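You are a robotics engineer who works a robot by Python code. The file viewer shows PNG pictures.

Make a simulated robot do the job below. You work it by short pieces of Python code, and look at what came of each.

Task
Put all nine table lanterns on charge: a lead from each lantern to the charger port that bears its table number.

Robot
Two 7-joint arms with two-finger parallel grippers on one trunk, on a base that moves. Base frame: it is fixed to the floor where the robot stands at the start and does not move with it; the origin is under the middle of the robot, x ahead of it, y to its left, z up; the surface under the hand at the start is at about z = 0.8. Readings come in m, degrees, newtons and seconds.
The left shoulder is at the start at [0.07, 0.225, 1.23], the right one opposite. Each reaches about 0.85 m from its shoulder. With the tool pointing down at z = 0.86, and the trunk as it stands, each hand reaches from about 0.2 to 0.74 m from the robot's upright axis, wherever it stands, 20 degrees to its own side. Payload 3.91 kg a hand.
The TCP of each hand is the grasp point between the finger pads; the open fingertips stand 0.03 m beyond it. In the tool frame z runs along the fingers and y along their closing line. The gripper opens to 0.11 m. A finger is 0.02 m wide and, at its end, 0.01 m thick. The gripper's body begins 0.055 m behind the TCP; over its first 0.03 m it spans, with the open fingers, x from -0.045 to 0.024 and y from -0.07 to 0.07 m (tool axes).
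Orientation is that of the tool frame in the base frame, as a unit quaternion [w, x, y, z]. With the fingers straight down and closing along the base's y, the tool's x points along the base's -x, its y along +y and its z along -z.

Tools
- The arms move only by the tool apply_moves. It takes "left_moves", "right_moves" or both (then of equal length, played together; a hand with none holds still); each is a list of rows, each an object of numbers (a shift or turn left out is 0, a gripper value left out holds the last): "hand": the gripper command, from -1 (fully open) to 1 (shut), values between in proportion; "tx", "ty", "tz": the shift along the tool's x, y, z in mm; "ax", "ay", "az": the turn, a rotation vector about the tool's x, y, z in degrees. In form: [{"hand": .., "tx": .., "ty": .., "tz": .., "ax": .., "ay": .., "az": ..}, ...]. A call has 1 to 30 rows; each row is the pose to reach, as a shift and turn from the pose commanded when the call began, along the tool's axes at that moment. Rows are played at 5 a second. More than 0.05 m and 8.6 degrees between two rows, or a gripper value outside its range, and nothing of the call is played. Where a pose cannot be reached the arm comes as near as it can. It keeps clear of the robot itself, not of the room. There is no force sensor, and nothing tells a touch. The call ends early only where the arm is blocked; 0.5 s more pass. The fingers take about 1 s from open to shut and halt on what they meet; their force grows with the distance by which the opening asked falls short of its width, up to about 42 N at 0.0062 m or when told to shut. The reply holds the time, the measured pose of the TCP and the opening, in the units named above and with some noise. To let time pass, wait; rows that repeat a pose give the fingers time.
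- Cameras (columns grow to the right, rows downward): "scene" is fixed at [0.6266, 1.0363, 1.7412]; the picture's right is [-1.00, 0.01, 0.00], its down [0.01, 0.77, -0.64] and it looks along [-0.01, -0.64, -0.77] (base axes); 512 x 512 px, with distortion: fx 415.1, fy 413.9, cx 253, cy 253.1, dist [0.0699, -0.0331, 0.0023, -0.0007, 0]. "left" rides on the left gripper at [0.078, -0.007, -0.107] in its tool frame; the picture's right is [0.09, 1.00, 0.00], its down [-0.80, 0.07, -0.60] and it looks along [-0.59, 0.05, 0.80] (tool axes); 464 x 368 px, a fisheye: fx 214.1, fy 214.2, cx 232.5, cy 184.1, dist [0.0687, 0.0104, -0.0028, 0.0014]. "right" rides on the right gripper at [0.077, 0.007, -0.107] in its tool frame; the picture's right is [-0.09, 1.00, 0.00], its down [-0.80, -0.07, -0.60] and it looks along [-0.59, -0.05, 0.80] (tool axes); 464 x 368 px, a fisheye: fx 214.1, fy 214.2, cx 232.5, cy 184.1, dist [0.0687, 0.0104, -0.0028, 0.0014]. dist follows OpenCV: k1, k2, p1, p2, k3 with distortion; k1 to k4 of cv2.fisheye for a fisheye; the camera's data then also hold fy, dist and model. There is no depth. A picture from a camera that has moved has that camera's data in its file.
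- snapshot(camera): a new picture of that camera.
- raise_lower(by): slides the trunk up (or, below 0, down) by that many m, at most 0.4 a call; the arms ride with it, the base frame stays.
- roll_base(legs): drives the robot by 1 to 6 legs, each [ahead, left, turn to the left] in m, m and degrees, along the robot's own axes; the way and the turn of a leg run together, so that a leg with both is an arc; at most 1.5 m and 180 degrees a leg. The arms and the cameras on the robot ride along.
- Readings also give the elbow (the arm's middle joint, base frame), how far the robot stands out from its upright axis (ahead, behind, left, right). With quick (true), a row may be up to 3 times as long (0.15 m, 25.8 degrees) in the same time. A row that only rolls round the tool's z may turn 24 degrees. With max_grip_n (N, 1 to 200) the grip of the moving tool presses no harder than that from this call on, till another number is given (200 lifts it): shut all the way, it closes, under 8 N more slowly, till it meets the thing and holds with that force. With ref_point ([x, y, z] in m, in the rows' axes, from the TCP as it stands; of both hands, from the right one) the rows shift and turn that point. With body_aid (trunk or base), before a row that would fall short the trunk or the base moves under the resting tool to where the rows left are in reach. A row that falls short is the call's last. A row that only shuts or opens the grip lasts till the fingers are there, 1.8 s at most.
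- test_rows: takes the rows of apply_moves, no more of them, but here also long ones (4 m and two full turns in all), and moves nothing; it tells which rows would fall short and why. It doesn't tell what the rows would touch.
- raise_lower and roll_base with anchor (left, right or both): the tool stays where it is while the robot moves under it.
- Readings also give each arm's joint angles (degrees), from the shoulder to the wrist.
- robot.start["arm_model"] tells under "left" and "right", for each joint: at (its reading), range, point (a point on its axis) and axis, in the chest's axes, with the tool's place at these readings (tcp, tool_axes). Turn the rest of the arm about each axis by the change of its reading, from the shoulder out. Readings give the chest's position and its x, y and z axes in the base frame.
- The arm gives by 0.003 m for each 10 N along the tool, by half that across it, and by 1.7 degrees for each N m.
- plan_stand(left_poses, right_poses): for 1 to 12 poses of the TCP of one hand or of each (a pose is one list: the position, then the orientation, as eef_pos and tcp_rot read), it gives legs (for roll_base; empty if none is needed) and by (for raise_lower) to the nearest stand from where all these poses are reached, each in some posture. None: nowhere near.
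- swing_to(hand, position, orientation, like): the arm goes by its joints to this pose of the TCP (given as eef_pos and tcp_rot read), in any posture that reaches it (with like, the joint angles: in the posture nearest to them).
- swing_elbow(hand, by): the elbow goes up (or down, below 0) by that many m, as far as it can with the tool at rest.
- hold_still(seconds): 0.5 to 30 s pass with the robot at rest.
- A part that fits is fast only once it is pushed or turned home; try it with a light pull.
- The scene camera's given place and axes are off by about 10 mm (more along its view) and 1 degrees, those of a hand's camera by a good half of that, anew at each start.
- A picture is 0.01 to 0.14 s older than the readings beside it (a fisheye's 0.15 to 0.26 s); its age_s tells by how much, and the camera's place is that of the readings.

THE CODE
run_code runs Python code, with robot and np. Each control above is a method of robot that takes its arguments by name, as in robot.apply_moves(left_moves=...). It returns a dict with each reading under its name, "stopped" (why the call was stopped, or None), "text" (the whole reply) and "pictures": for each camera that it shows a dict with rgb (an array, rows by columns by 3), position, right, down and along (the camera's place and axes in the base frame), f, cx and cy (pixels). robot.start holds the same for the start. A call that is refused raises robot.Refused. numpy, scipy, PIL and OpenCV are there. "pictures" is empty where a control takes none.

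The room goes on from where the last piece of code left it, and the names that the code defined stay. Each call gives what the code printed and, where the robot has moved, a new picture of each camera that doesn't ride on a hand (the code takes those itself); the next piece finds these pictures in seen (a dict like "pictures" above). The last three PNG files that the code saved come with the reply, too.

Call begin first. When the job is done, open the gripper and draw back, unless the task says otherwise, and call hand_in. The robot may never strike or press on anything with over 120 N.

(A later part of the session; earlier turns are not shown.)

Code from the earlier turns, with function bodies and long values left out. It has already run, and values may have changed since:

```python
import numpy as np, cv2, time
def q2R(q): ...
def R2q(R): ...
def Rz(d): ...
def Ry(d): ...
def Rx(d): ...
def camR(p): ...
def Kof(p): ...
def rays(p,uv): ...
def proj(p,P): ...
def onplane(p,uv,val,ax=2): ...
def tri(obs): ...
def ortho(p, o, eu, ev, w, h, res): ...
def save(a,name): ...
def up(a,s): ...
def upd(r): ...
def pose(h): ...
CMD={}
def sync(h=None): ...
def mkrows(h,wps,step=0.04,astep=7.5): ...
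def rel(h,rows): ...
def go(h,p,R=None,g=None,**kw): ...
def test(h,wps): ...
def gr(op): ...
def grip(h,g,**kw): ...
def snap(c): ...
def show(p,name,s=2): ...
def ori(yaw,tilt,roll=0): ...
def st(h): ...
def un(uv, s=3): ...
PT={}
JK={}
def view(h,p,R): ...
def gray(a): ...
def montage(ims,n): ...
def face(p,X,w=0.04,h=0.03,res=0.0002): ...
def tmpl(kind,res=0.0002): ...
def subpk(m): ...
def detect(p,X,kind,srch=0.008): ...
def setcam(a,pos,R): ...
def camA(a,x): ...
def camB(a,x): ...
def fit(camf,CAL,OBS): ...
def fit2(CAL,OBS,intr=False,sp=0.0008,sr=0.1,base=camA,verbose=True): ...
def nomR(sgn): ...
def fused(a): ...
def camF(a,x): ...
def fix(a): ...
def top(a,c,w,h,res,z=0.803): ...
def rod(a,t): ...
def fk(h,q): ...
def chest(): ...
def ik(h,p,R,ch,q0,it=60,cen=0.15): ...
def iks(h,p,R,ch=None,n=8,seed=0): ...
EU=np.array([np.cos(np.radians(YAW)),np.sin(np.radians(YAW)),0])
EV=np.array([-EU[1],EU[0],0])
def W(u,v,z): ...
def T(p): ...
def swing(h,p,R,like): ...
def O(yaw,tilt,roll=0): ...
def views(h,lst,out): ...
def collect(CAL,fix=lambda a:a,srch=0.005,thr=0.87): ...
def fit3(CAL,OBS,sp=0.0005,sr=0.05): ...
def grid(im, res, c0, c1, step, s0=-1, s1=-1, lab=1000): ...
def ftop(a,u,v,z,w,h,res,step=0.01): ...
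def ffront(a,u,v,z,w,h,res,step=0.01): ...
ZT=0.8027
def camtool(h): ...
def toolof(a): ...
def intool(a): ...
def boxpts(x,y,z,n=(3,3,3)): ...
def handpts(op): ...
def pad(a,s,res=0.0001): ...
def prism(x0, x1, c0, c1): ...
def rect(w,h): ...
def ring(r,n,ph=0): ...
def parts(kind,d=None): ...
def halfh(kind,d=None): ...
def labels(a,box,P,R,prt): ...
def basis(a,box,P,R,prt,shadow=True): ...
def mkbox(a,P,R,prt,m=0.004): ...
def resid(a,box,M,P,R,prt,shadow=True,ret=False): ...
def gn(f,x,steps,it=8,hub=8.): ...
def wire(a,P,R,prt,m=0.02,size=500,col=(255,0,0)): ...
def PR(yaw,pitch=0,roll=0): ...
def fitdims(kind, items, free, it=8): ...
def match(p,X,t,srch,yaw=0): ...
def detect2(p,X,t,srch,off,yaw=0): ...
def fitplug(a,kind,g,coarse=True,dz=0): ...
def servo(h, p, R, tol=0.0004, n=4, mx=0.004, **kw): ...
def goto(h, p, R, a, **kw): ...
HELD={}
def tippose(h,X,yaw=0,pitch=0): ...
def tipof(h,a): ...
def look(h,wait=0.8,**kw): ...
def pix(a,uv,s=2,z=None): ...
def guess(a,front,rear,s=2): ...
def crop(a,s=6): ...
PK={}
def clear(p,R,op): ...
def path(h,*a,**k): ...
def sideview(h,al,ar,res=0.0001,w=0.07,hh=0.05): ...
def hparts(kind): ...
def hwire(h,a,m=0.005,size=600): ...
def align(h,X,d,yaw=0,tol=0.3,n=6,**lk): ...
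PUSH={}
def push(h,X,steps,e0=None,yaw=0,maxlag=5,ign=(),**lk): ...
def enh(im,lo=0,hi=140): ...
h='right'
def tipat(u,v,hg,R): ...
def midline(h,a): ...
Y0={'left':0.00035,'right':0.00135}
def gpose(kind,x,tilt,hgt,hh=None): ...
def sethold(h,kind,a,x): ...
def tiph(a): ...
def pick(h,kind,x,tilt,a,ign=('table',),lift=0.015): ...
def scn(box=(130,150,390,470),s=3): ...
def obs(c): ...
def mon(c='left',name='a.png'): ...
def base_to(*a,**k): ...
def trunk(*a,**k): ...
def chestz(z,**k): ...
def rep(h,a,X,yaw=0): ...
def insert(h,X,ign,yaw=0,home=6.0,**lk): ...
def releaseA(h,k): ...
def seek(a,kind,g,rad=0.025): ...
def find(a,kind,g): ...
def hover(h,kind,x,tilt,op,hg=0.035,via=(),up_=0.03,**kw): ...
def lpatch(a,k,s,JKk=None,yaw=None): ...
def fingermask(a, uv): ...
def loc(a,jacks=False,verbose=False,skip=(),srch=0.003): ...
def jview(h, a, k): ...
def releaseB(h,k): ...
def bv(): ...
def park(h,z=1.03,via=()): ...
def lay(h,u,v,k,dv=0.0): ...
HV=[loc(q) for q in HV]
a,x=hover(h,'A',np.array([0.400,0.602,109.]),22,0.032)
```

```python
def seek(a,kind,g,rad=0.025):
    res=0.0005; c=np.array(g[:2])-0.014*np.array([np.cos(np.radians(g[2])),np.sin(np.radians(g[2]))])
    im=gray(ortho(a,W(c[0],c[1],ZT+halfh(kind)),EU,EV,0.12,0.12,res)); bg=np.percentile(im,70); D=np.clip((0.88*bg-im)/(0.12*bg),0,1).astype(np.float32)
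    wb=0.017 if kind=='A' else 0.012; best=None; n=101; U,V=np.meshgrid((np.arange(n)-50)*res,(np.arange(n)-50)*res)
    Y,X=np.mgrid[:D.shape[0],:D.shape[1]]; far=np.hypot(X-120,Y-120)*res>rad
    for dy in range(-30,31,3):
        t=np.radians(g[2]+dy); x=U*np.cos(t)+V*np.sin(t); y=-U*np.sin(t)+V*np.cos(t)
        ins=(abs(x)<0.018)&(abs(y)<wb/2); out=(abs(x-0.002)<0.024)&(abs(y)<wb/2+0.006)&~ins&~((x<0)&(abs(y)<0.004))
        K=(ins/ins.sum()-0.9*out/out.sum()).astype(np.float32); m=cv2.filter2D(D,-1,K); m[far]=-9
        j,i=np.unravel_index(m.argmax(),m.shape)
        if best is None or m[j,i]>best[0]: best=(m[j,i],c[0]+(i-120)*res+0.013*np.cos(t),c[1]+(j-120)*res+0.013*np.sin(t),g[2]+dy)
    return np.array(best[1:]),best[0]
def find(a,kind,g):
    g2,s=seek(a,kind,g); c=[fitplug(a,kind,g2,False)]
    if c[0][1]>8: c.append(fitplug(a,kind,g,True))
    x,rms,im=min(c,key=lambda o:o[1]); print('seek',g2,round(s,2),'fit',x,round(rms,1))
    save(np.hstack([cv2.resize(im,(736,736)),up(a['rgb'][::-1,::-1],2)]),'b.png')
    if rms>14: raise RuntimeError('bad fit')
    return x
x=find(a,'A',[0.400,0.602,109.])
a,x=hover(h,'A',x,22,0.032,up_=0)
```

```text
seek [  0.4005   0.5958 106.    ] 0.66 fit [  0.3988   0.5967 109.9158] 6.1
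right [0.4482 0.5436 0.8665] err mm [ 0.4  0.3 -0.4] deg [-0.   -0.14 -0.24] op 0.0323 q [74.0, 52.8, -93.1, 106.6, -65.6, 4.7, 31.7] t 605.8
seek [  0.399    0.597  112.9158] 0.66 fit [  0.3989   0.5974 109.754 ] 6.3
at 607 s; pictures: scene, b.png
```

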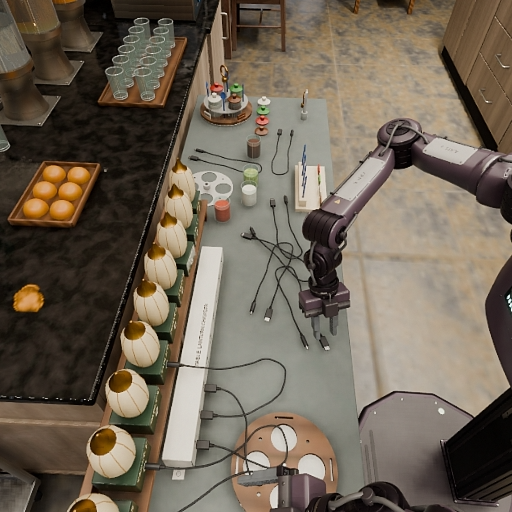

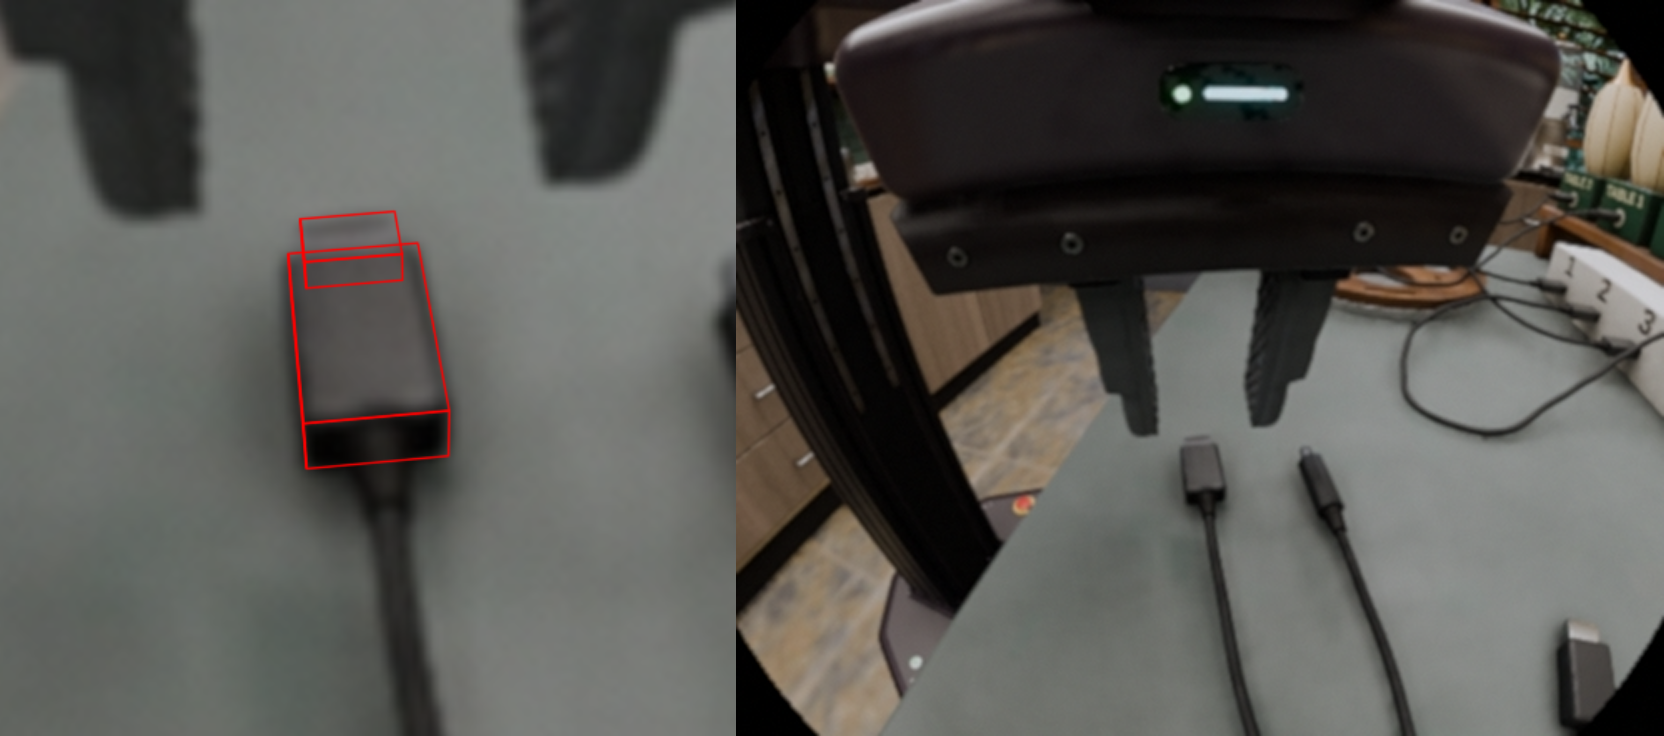

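```python
pick(h,'A',x,22,a)
path('left',[(W(0.56,1.08,1.05),O(-70,35))])
path(h,[tippose(h,W(0.42,0.68,0.85),95,0),tippose(h,W(0.46,0.76,0.92),70,10)],step=0.01); mon(name='b.png')
path(h,[tippose(h,W(0.52,0.78,1.02),35,25)],step=0.01); mon(name='c.png'); st(h)
```

```text
x [  0.3989   0.5974 109.754 ] x1 [  0.3987   0.5978 111.529 ] 5.952447549702781
tip height -0.6 n 0
x0 [  0.3988   0.5958 111.532 ] 6.962956031241303
op 0.0155
held [-13.0974   1.1     33.0486] tilt 22.33247056670969
op 0.0155
right [0.5388 0.7219 1.03  ] err mm [-0.9  2.3  0.6] deg [-0.2  -0.06 -0.14] op 0.0155 q [73.6, 32.1, -76.3, 118.7, -61.7, -43.0, 122.2] t 624.2
at 624 s; pictures: scene, a.png, b.png, c.png
```

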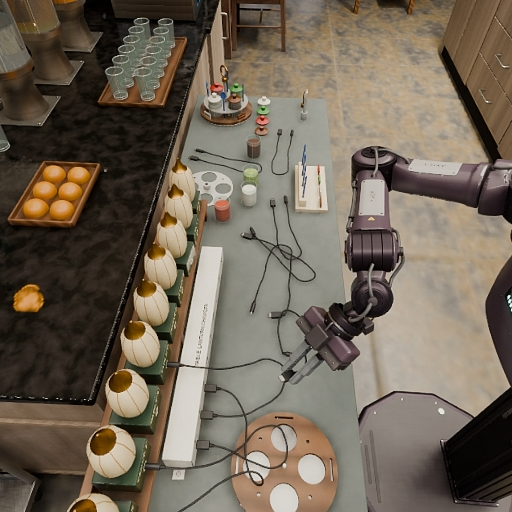

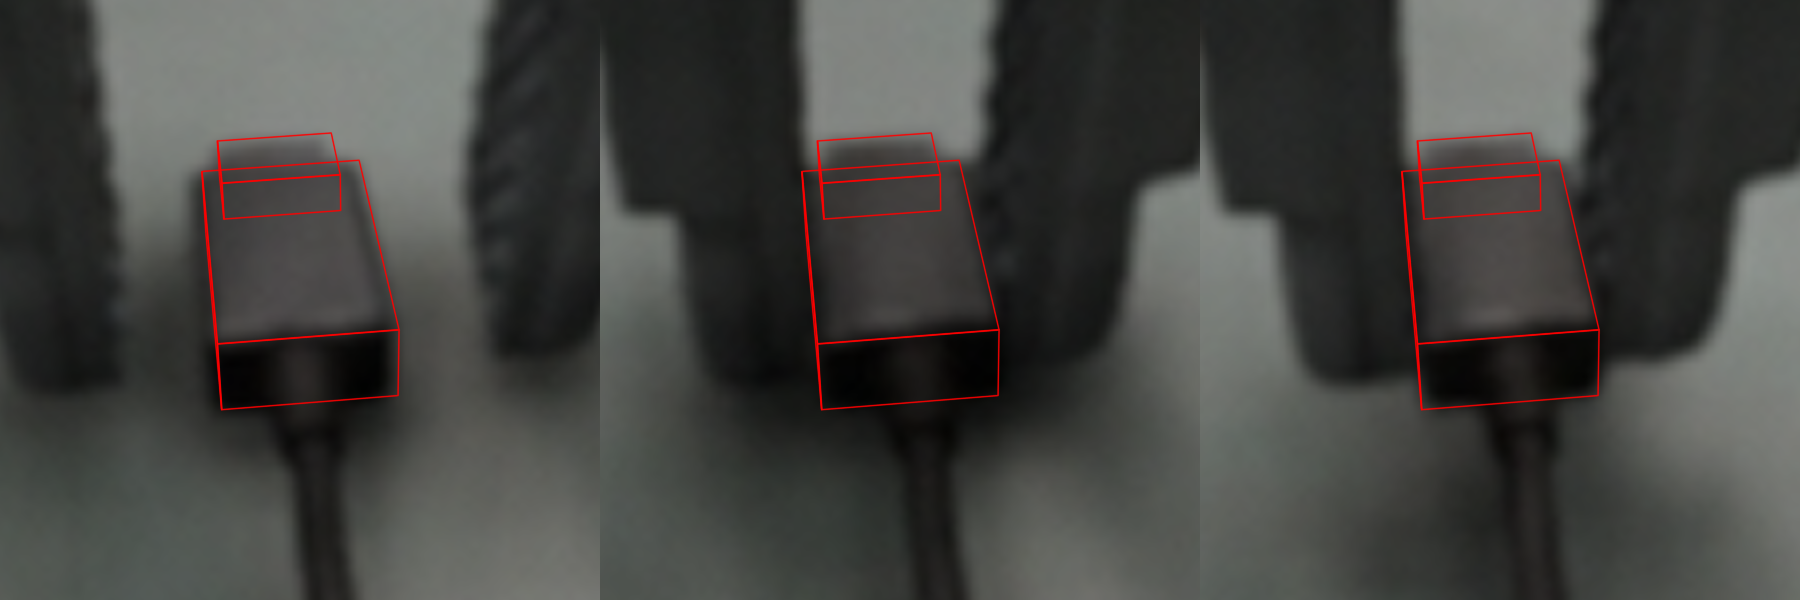

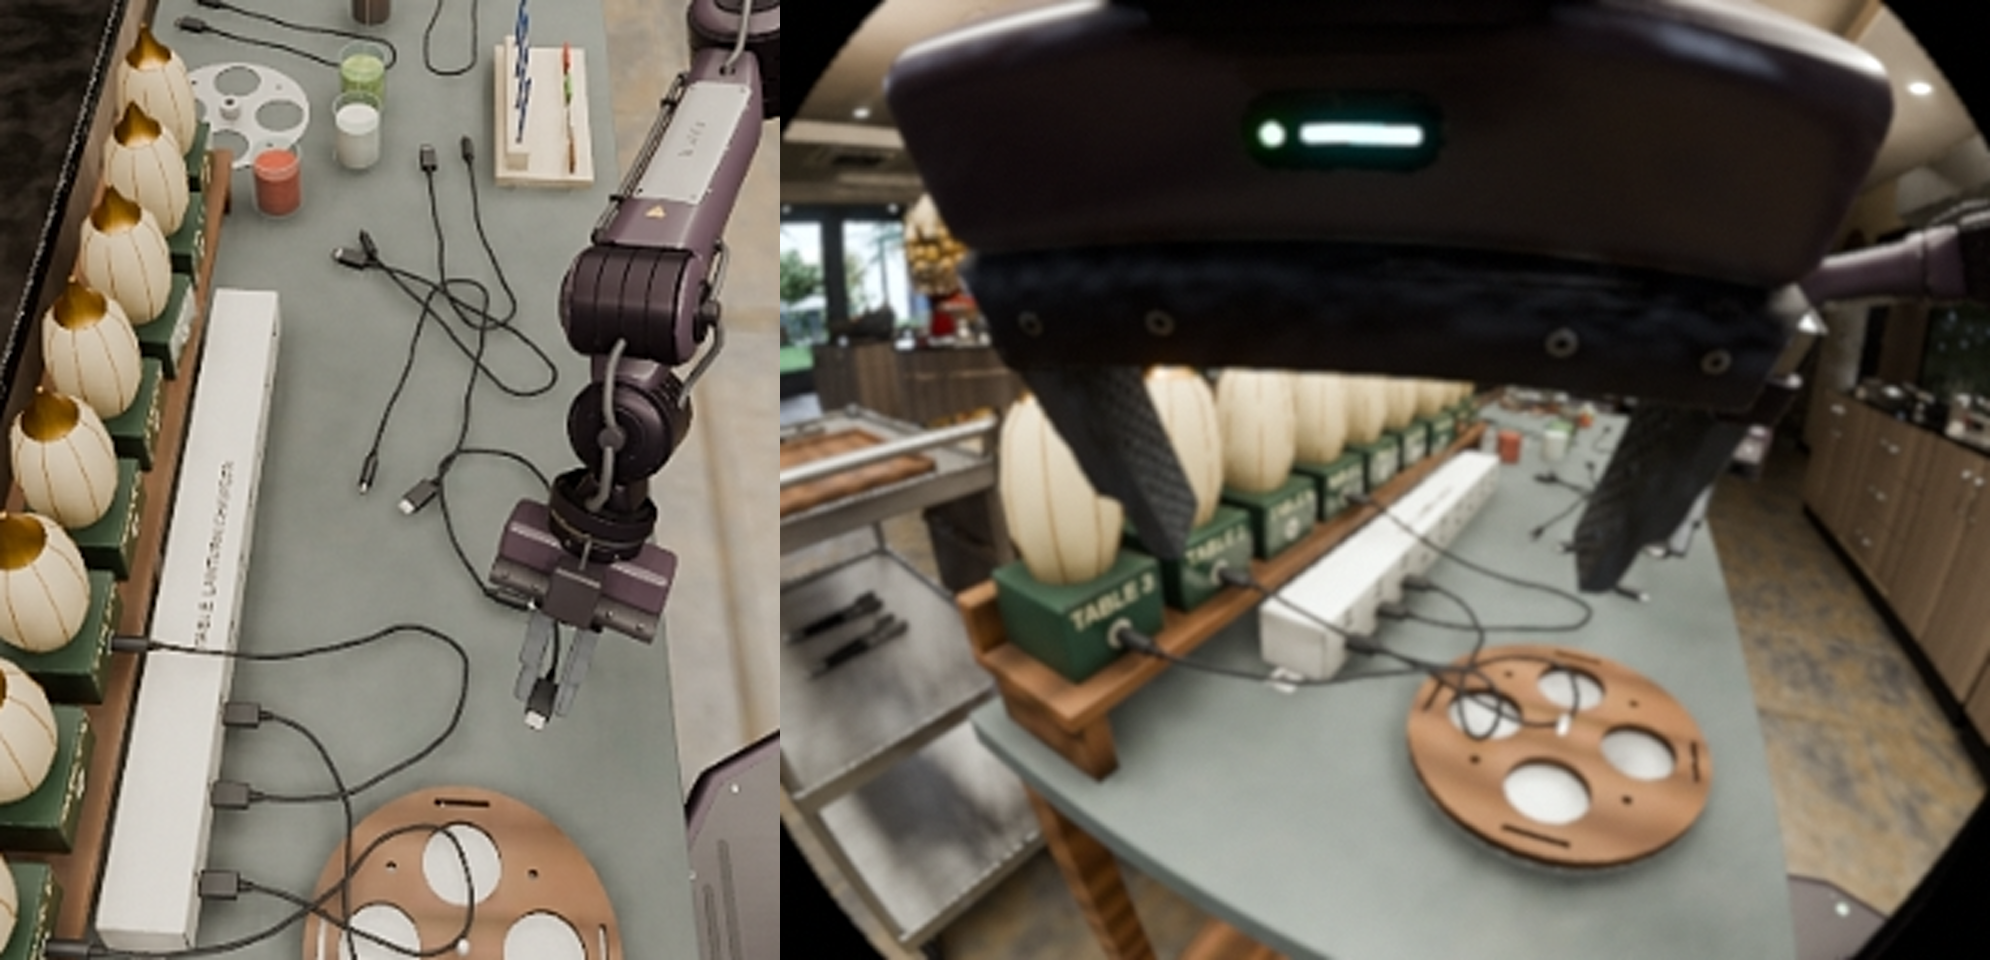

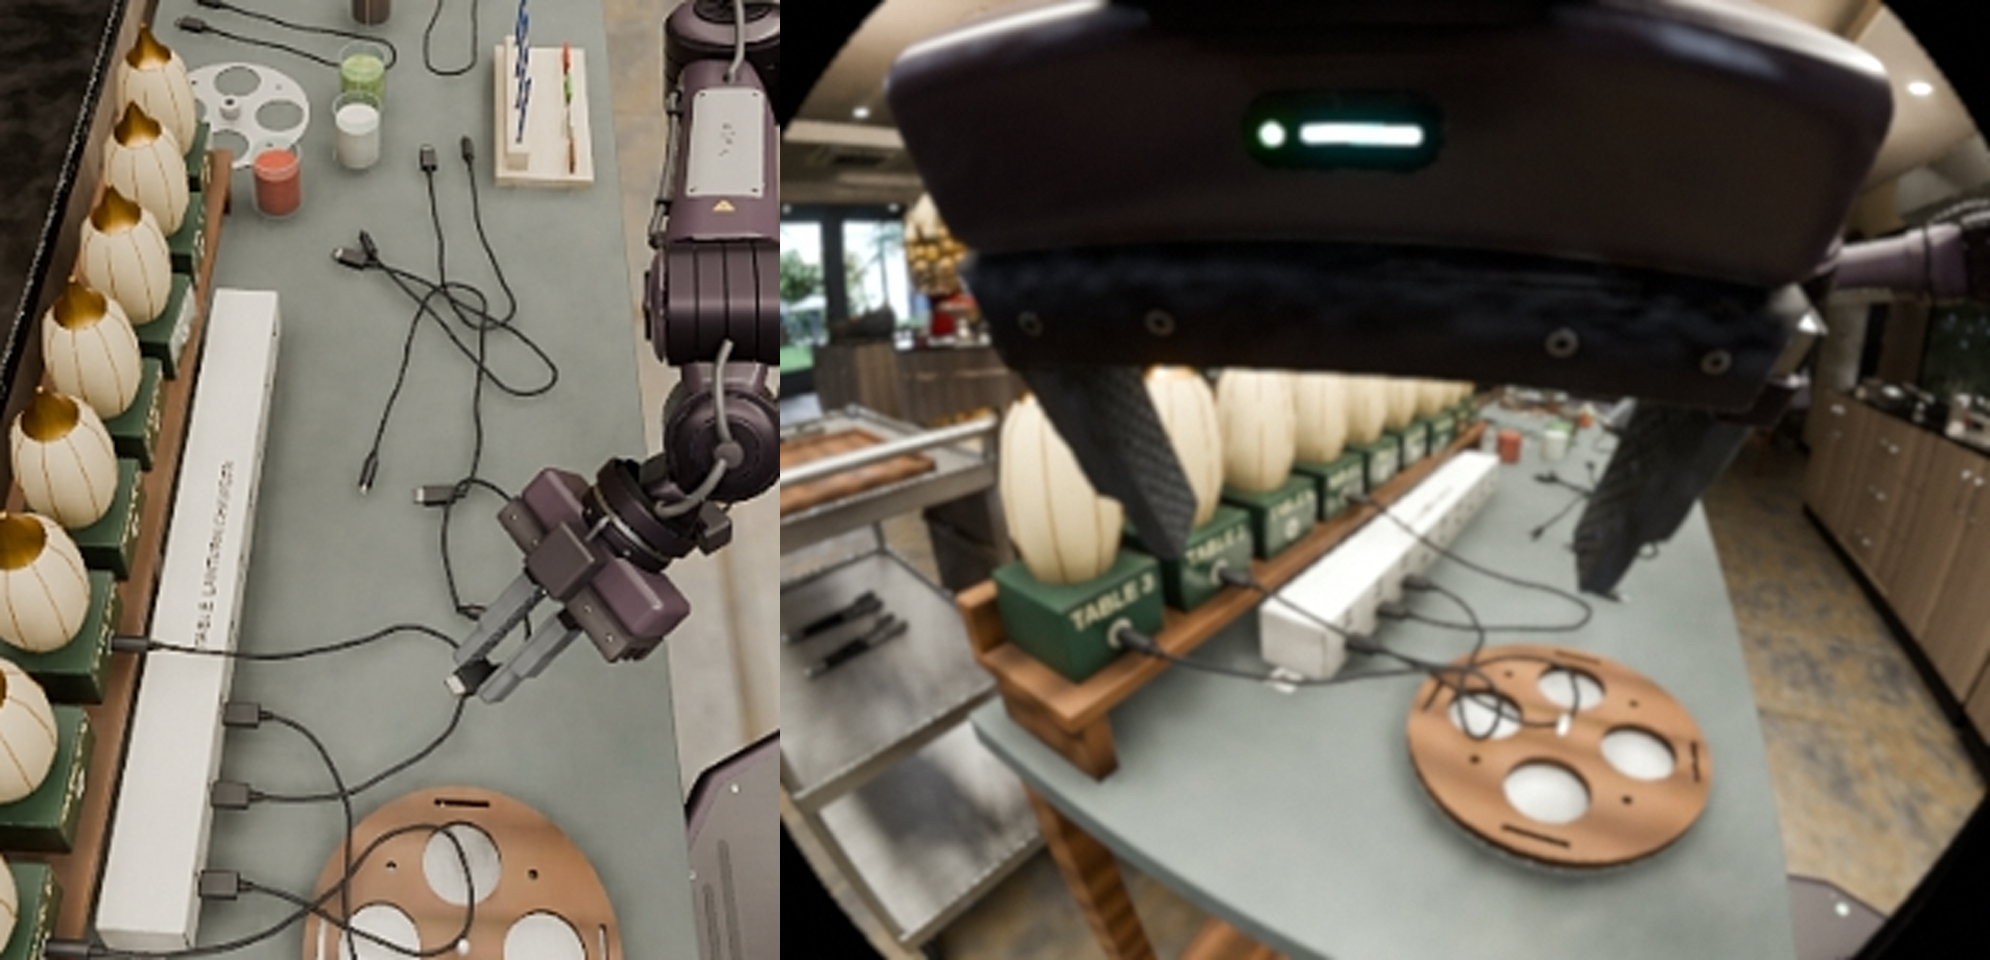

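```python
path(h,[tippose(h,W(0.56,0.66,1.06),20,30)],step=0.01)
trunk(0.1); path('left',[(W(0.54,0.95,1.05),O(-80,25))]); mon(name='b.png')
trunk(0.1); path('left',[(W(0.54,0.95,1.05),O(-80,25))]); mon(name='c.png'); st(h)
```

```text
chest z 1.3352 [-0.832, 0.108]
chest z 1.4368 [-0.932, 0.008]
right [0.5656 0.6087 1.2644] err mm [ 0.  -0.1  0. ] deg [0. 0. 0.] op 0.0155 q [75.3, 48.4, -72.1, 125.9, -63.0, -44.6, 129.2] t 639.3
at 639 s; pictures: scene, b.png, c.png
```

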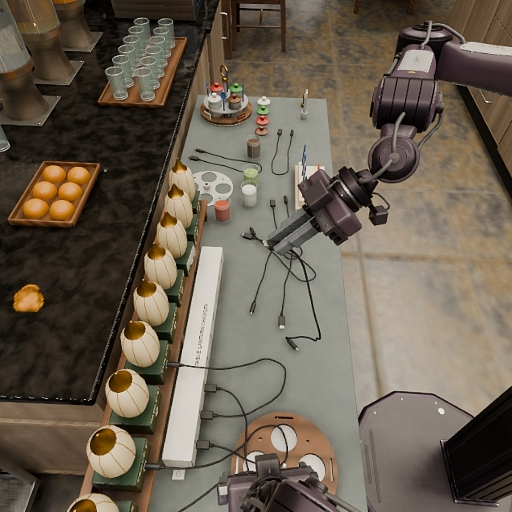

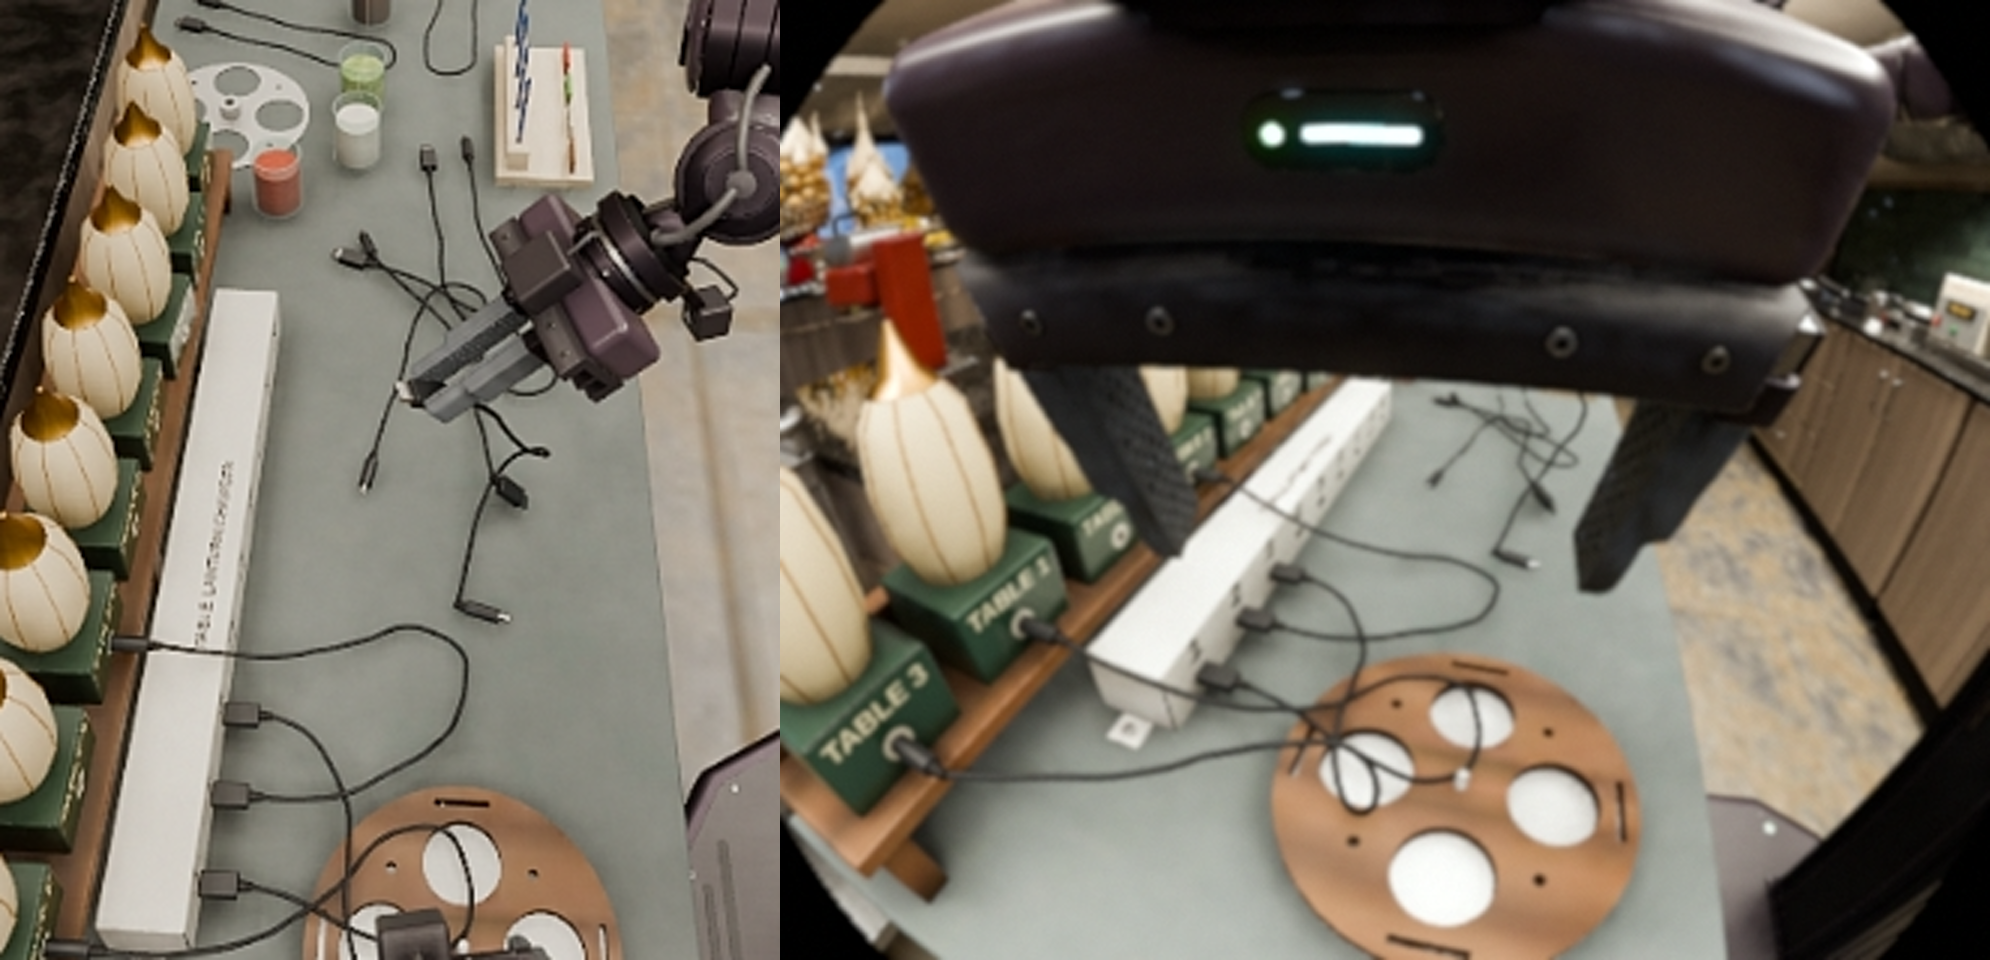

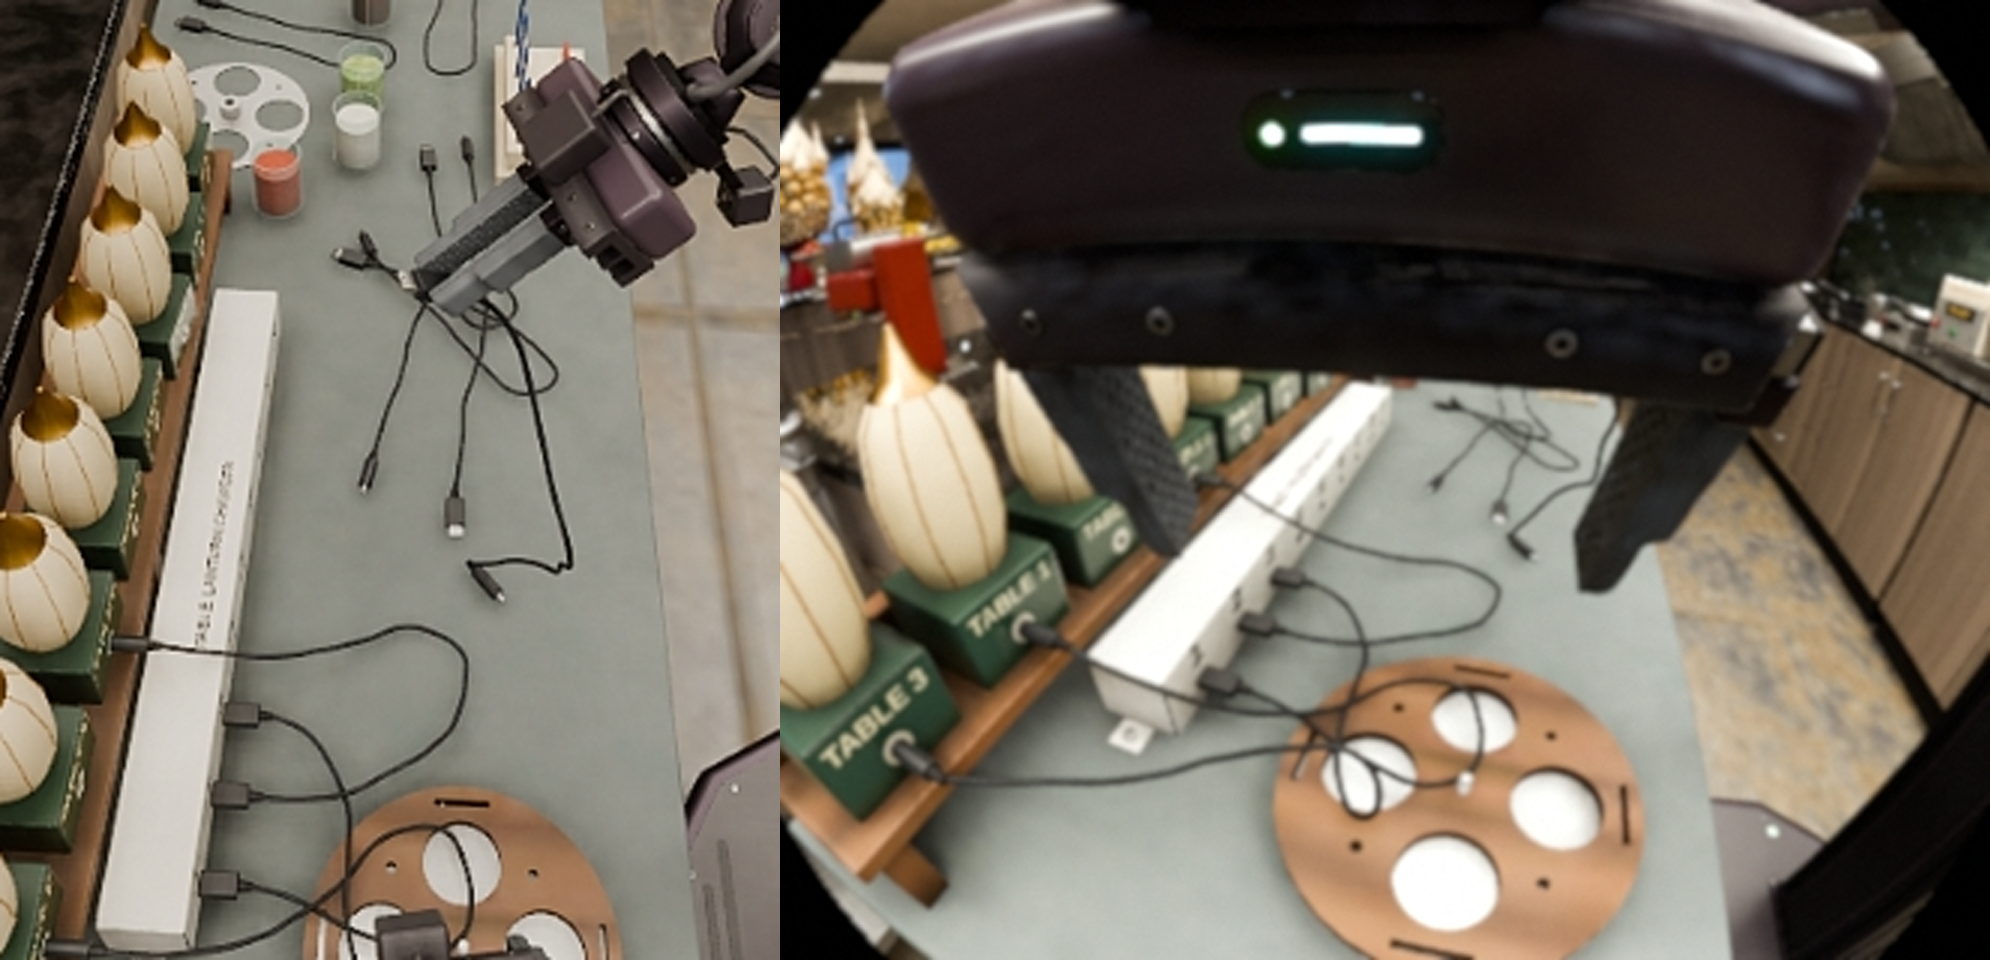

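```python
park('left',1.22,via=[(W(0.54,1.02,1.15),O(-50,35))])
path(h,[tippose(h,W(0.58,0.63,1.41),12,50)],step=0.012)
lay(h,0.63,0.645,4,0.03)
a=look(h); save(np.hstack([scn(),cv2.resize(up(a['rgb'][::-1,::-1],2),(1210,960))]),'b.png')
```

```text
chest z 1.3298 [-0.825, 0.115]
chest z 1.2331 [-0.727, 0.213]
right [0.6321 0.6234 0.9207] err mm [ 1.3 -0.1 -1.9] deg [-0.05  0.26 -0.09] op 0.0155 q [79.3, 22.7, -87.4, 85.9, -73.1, -33.6, 147.2] t 663.6
at 664 s; pictures: scene, b.png
```

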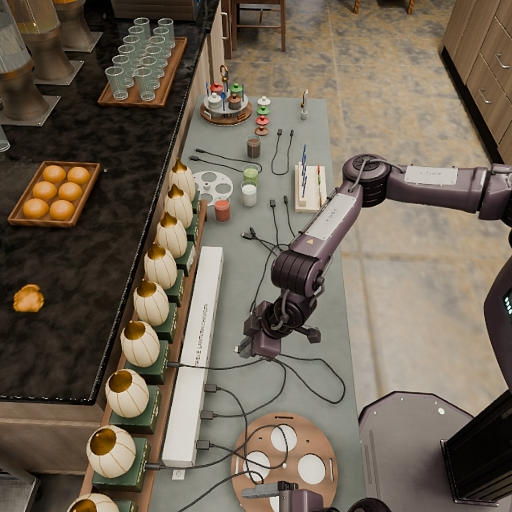

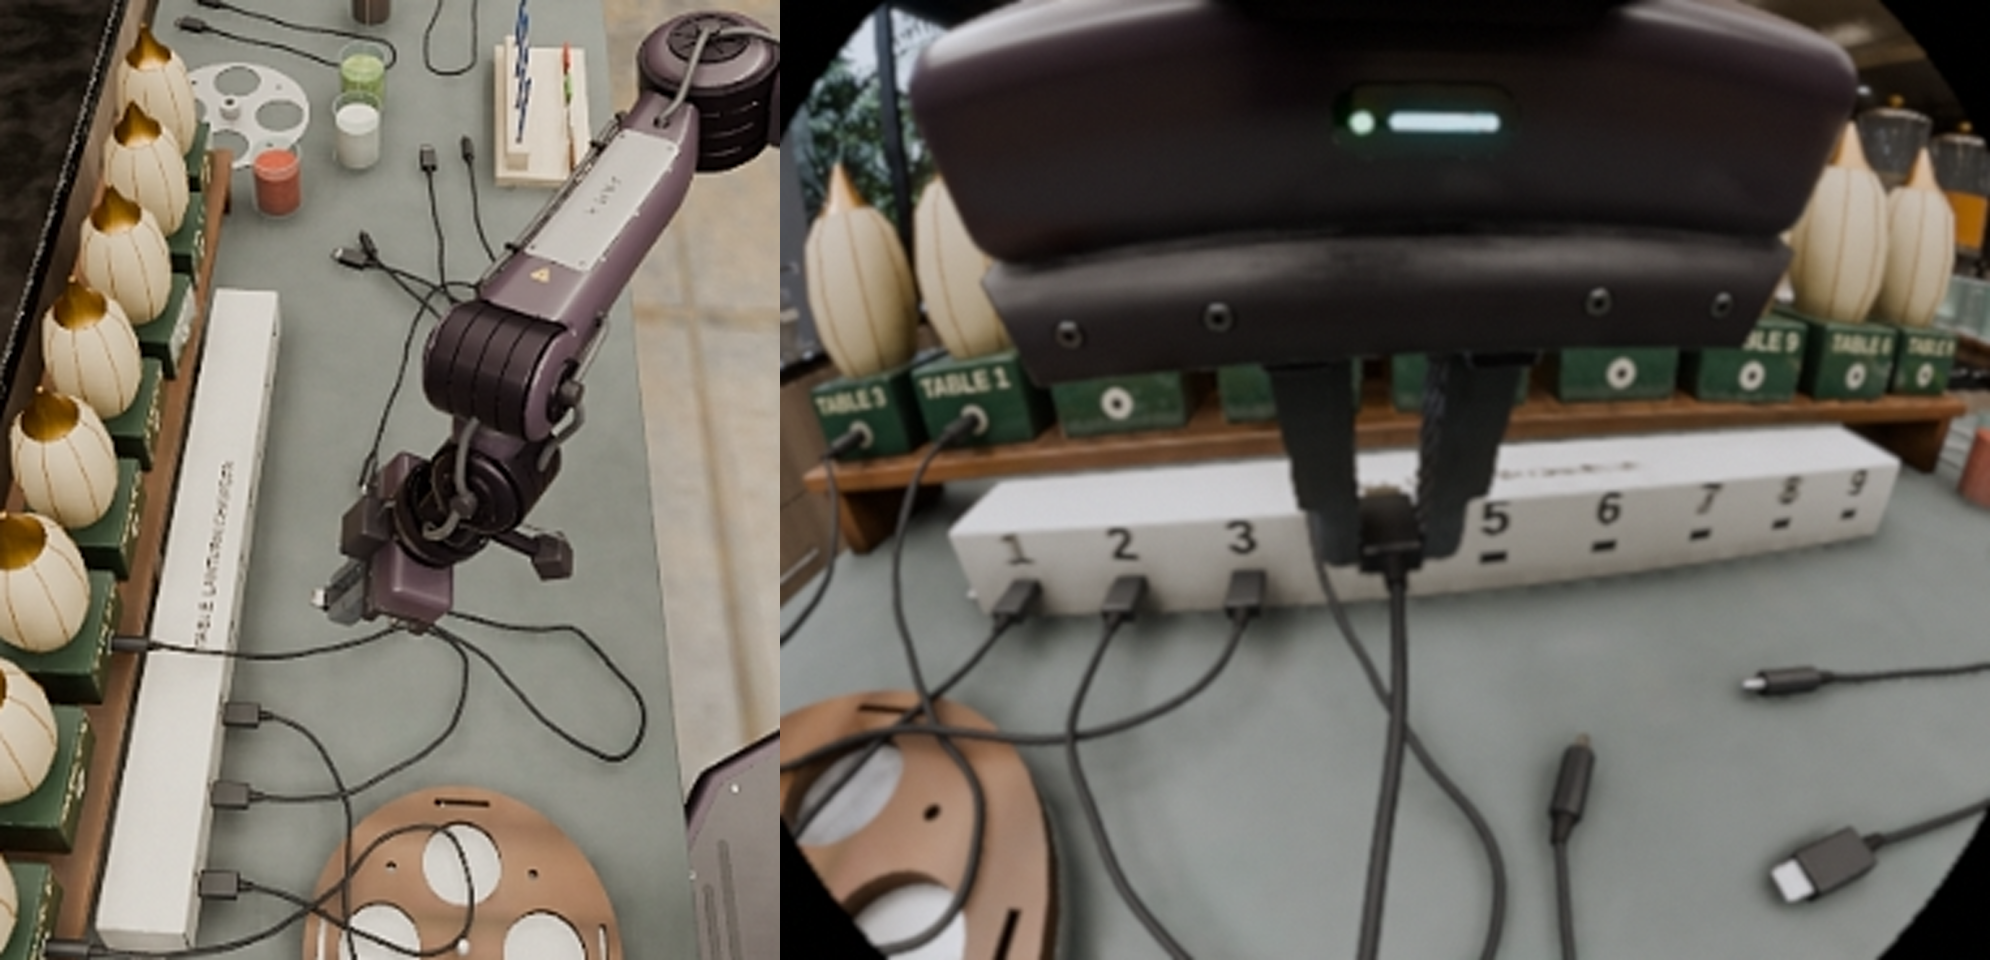

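```python
Y0['right']=0.00085; HELD[h]['P'][1]=0.00085
xb=guess(a,((1579-780)/1.304,755/1.304),((1567-780)/1.304,815/1.304)); print(xb)
path(h,[tippose(h,W(0.66,0.645,0.89)),tippose(h,W(0.668,0.645,0.825)),tippose(h,PT[4]-EU*0.014)],step=0.015)
ok=insert(h,PT[4],('charger',))
if ok:
    a=releaseA(h,4)
    a,x=hover(h,'B',xb,28,0.024,via=[(CMD[h][0]+W(-0.02,-0.02,0.02),CMD[h][1])])
```

```text
[  0.5767   0.6014 -28.2548]
tip [-14.35   0.17   0.66] rot [0.2 0.2 0.3] op 0.0155 n 9
tip [-3.72 -0.69 -0.58] rot [0.2 0.1 0.3] op 0.0155 n 9
tip [-3.77 -0.68 -0.56] rot [0.2 0.1 0.3] op 0.0155 n 9
tip [-4.48  0.19 -0.56] rot [0.2 0.1 0.3] op 0.0155 n 9
tip [-4.12  0.13  0.53] rot [0.2 0.1 0.3] op 0.0155 n 9
tip [-1.34 -0.09  0.33] rot [0.2 0.1 0.3] op 0.0155 n 9    lag 0.23
tip [0.14 0.03 0.28] rot [0.2 0.1 0.3] op 0.0155 n 9    lag 1.24
tip [1.61 0.23 0.31] rot [0.2 0.3 0.3] op 0.0155 n 9    lag 2.28
tip [2.64 0.37 0.3 ] rot [0.2 0.5 0.4] op 0.0155 n 9    lag 3.75
tip [3.51 0.44 0.29] rot [0.1 0.6 0.5] op 0.0155 n 9    lag 4.48
tip [5.74 0.35 0.3 ] rot [0.2 0.5 0.5] op 0.0155 n 9    lag 3.84
tip [7.5  0.35 0.3 ] rot [0.  0.7 0. ] op 0.0155 n 8    lag 3.68
tip [7.52 0.36 0.29] rot [-0.   0.8  0. ] op 0.0155 n 8    lag 5.26
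tip [7.57 0.31 0.27] rot [-0.1  0.9  0.1] op 0.0155 n 8    lag 6.82
tip [7.59 0.35 0.31] rot [ 0.   0.2 -0.1] op 0.0155 n 9    lag 0.28
tip [7.57 0.32 0.33] rot [ 0.1 -0.1 -0.1] op 0.0155 n 9    lag -1.31
tip [7.59 0.34 0.31] rot [ 0.1  0.1 -0. ] op 0.0155 n 9    lag 0.47
home depth 7.57 gave on pull -0.01 now [7.59 0.34 0.31]
right [0.5912 0.5733 0.8671] err mm [-2.4 -0.2  0.5] deg [0.18 0.11 0.02] op 0.0237 q [22.0, 13.1, -33.2, 95.7, -24.0, -93.1, 83.2] t 695.3
seek [  0.5803   0.6027 -37.2548] 0.67 fit [  0.5784   0.6042 -29.9152] 4.6
at 696 s; pictures: scene, a.png, c.png, b.png
```

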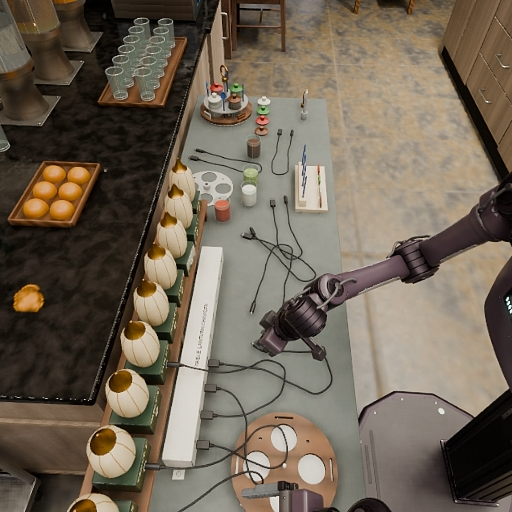

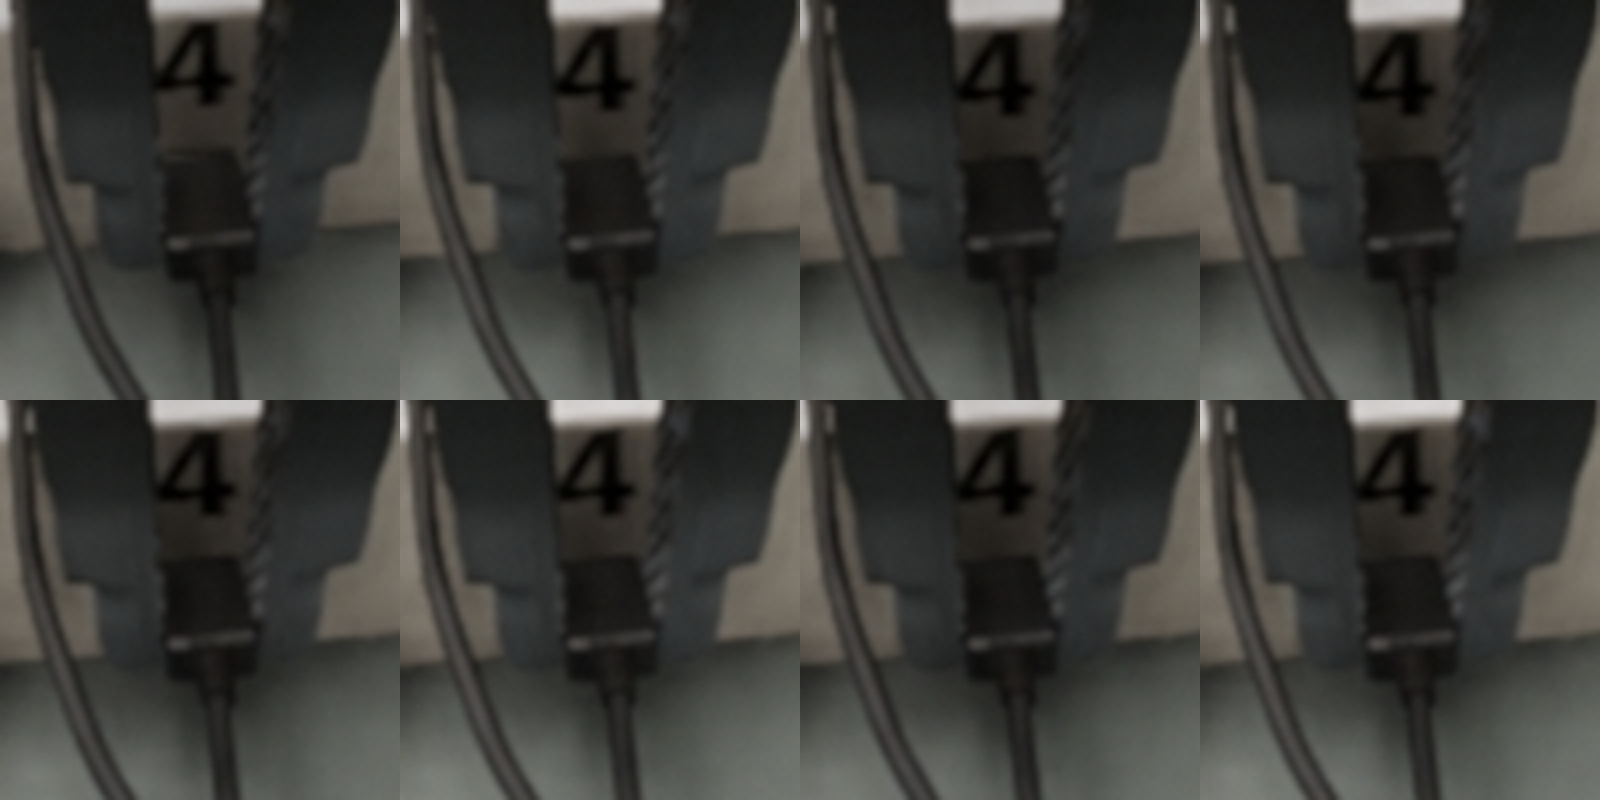

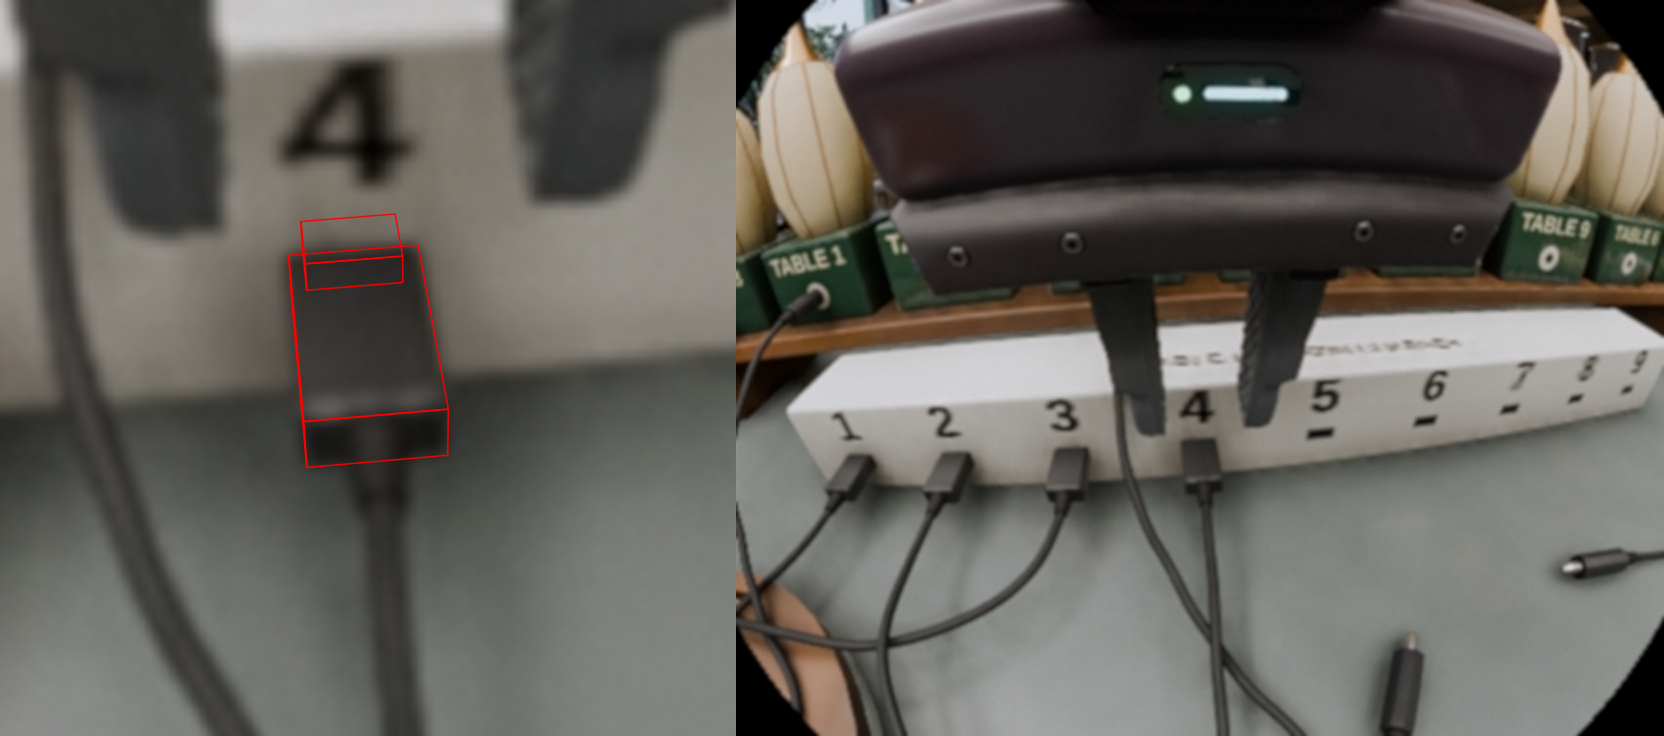

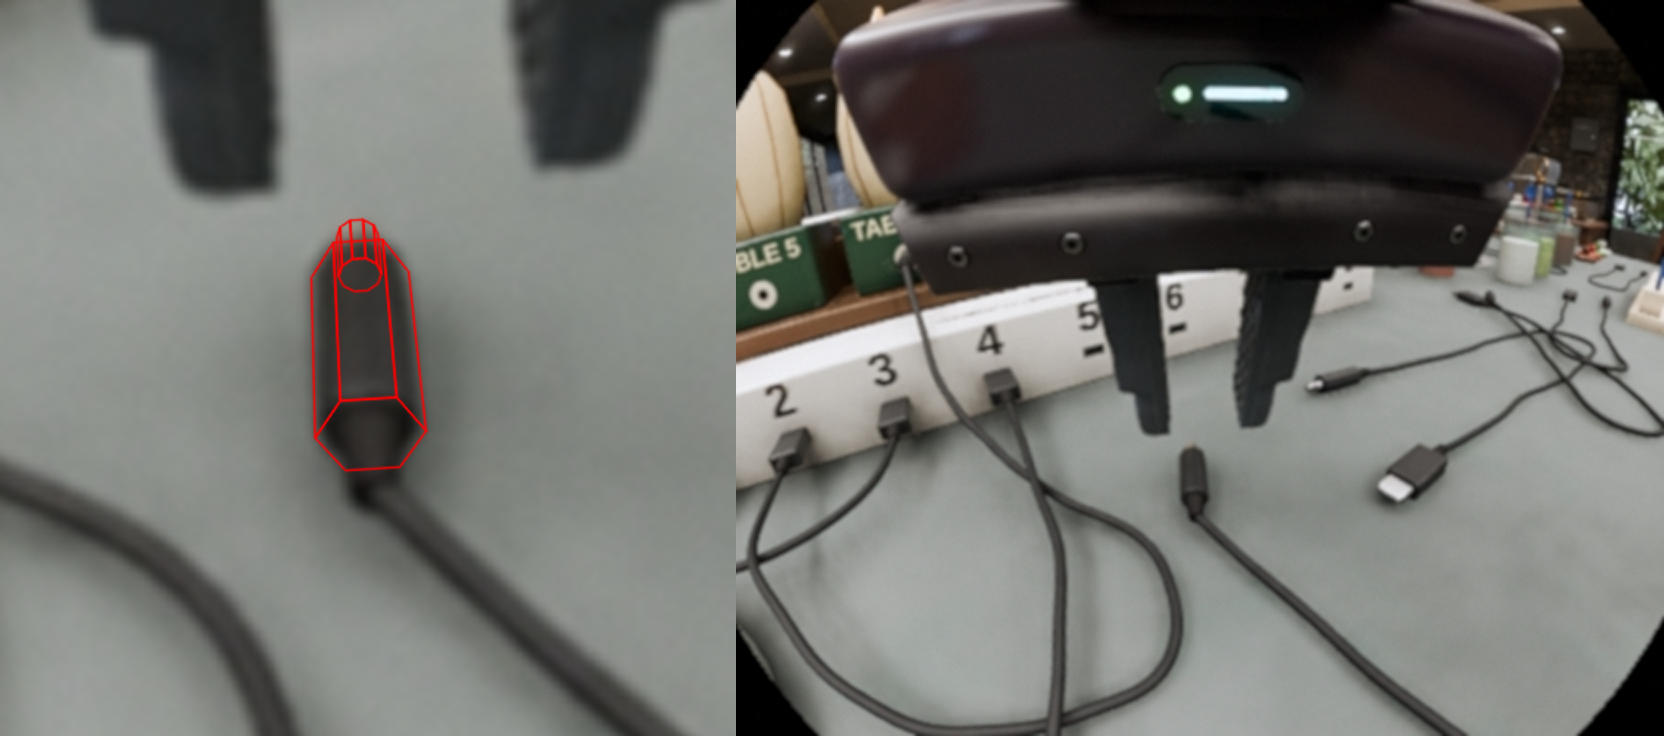

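```python
pick(h,'B',x,28,a)
path(h,[tippose(h,W(0.62,0.60,0.93),-10,3),tippose(h,W(0.69,0.58,0.98),0,8),tippose(h,W(0.715,0.5075,0.92)),tippose(h,JK[4]-EU*0.025)],step=0.02); st(h)
a=look(h,jacks=(2,7,9,6),verbose=True); rep(h,a,JK[4]); jview(h,a,4); save(np.hstack([hwire(h,q,0.005,600) for q in (PK['a0'],PK['a2'],a)]),'c.png')
```

```text
x [  0.5784   0.6042 -29.9152] x1 [  0.5777   0.6052 -28.944 ] 7.8924981798224865
tip height -0.35 n 1
x0 [  0.5772   0.6049 -29.4488] 8.119474435273371
op 0.0101
held [-13.2846   0.85    33.6566] tilt 28.096360252029612
op 0.0101
right [0.7396 0.4554 0.9118] err mm [ 0.  -0.1 -2.5] deg [-0.06 -0.06  0.02] op 0.0101 q [40.0, 9.1, -6.6, 66.6, -39.4, -73.8, 42.9] t 707.3
loc {'d5': 0.15, 'p6': 0.12, 'd6': 0.2, 'd8': 0.21, 't2r': 0.51, 'j7': 0.17, 't7l': 0.27, 't7r': 0.16, 'j9': 0.11, 't9l': 0.17, 't9r': 0.34, 'j6': 0.09, 't6l': 0.08, 't6r': 0.07} [-0.33  0.21  0.39]
tip [-24.75  -0.24  -2.19] rot [0.  0.  0.1] op 0.0101 n 14
at 708 s; pictures: scene, a.png, b.png, c.png
```

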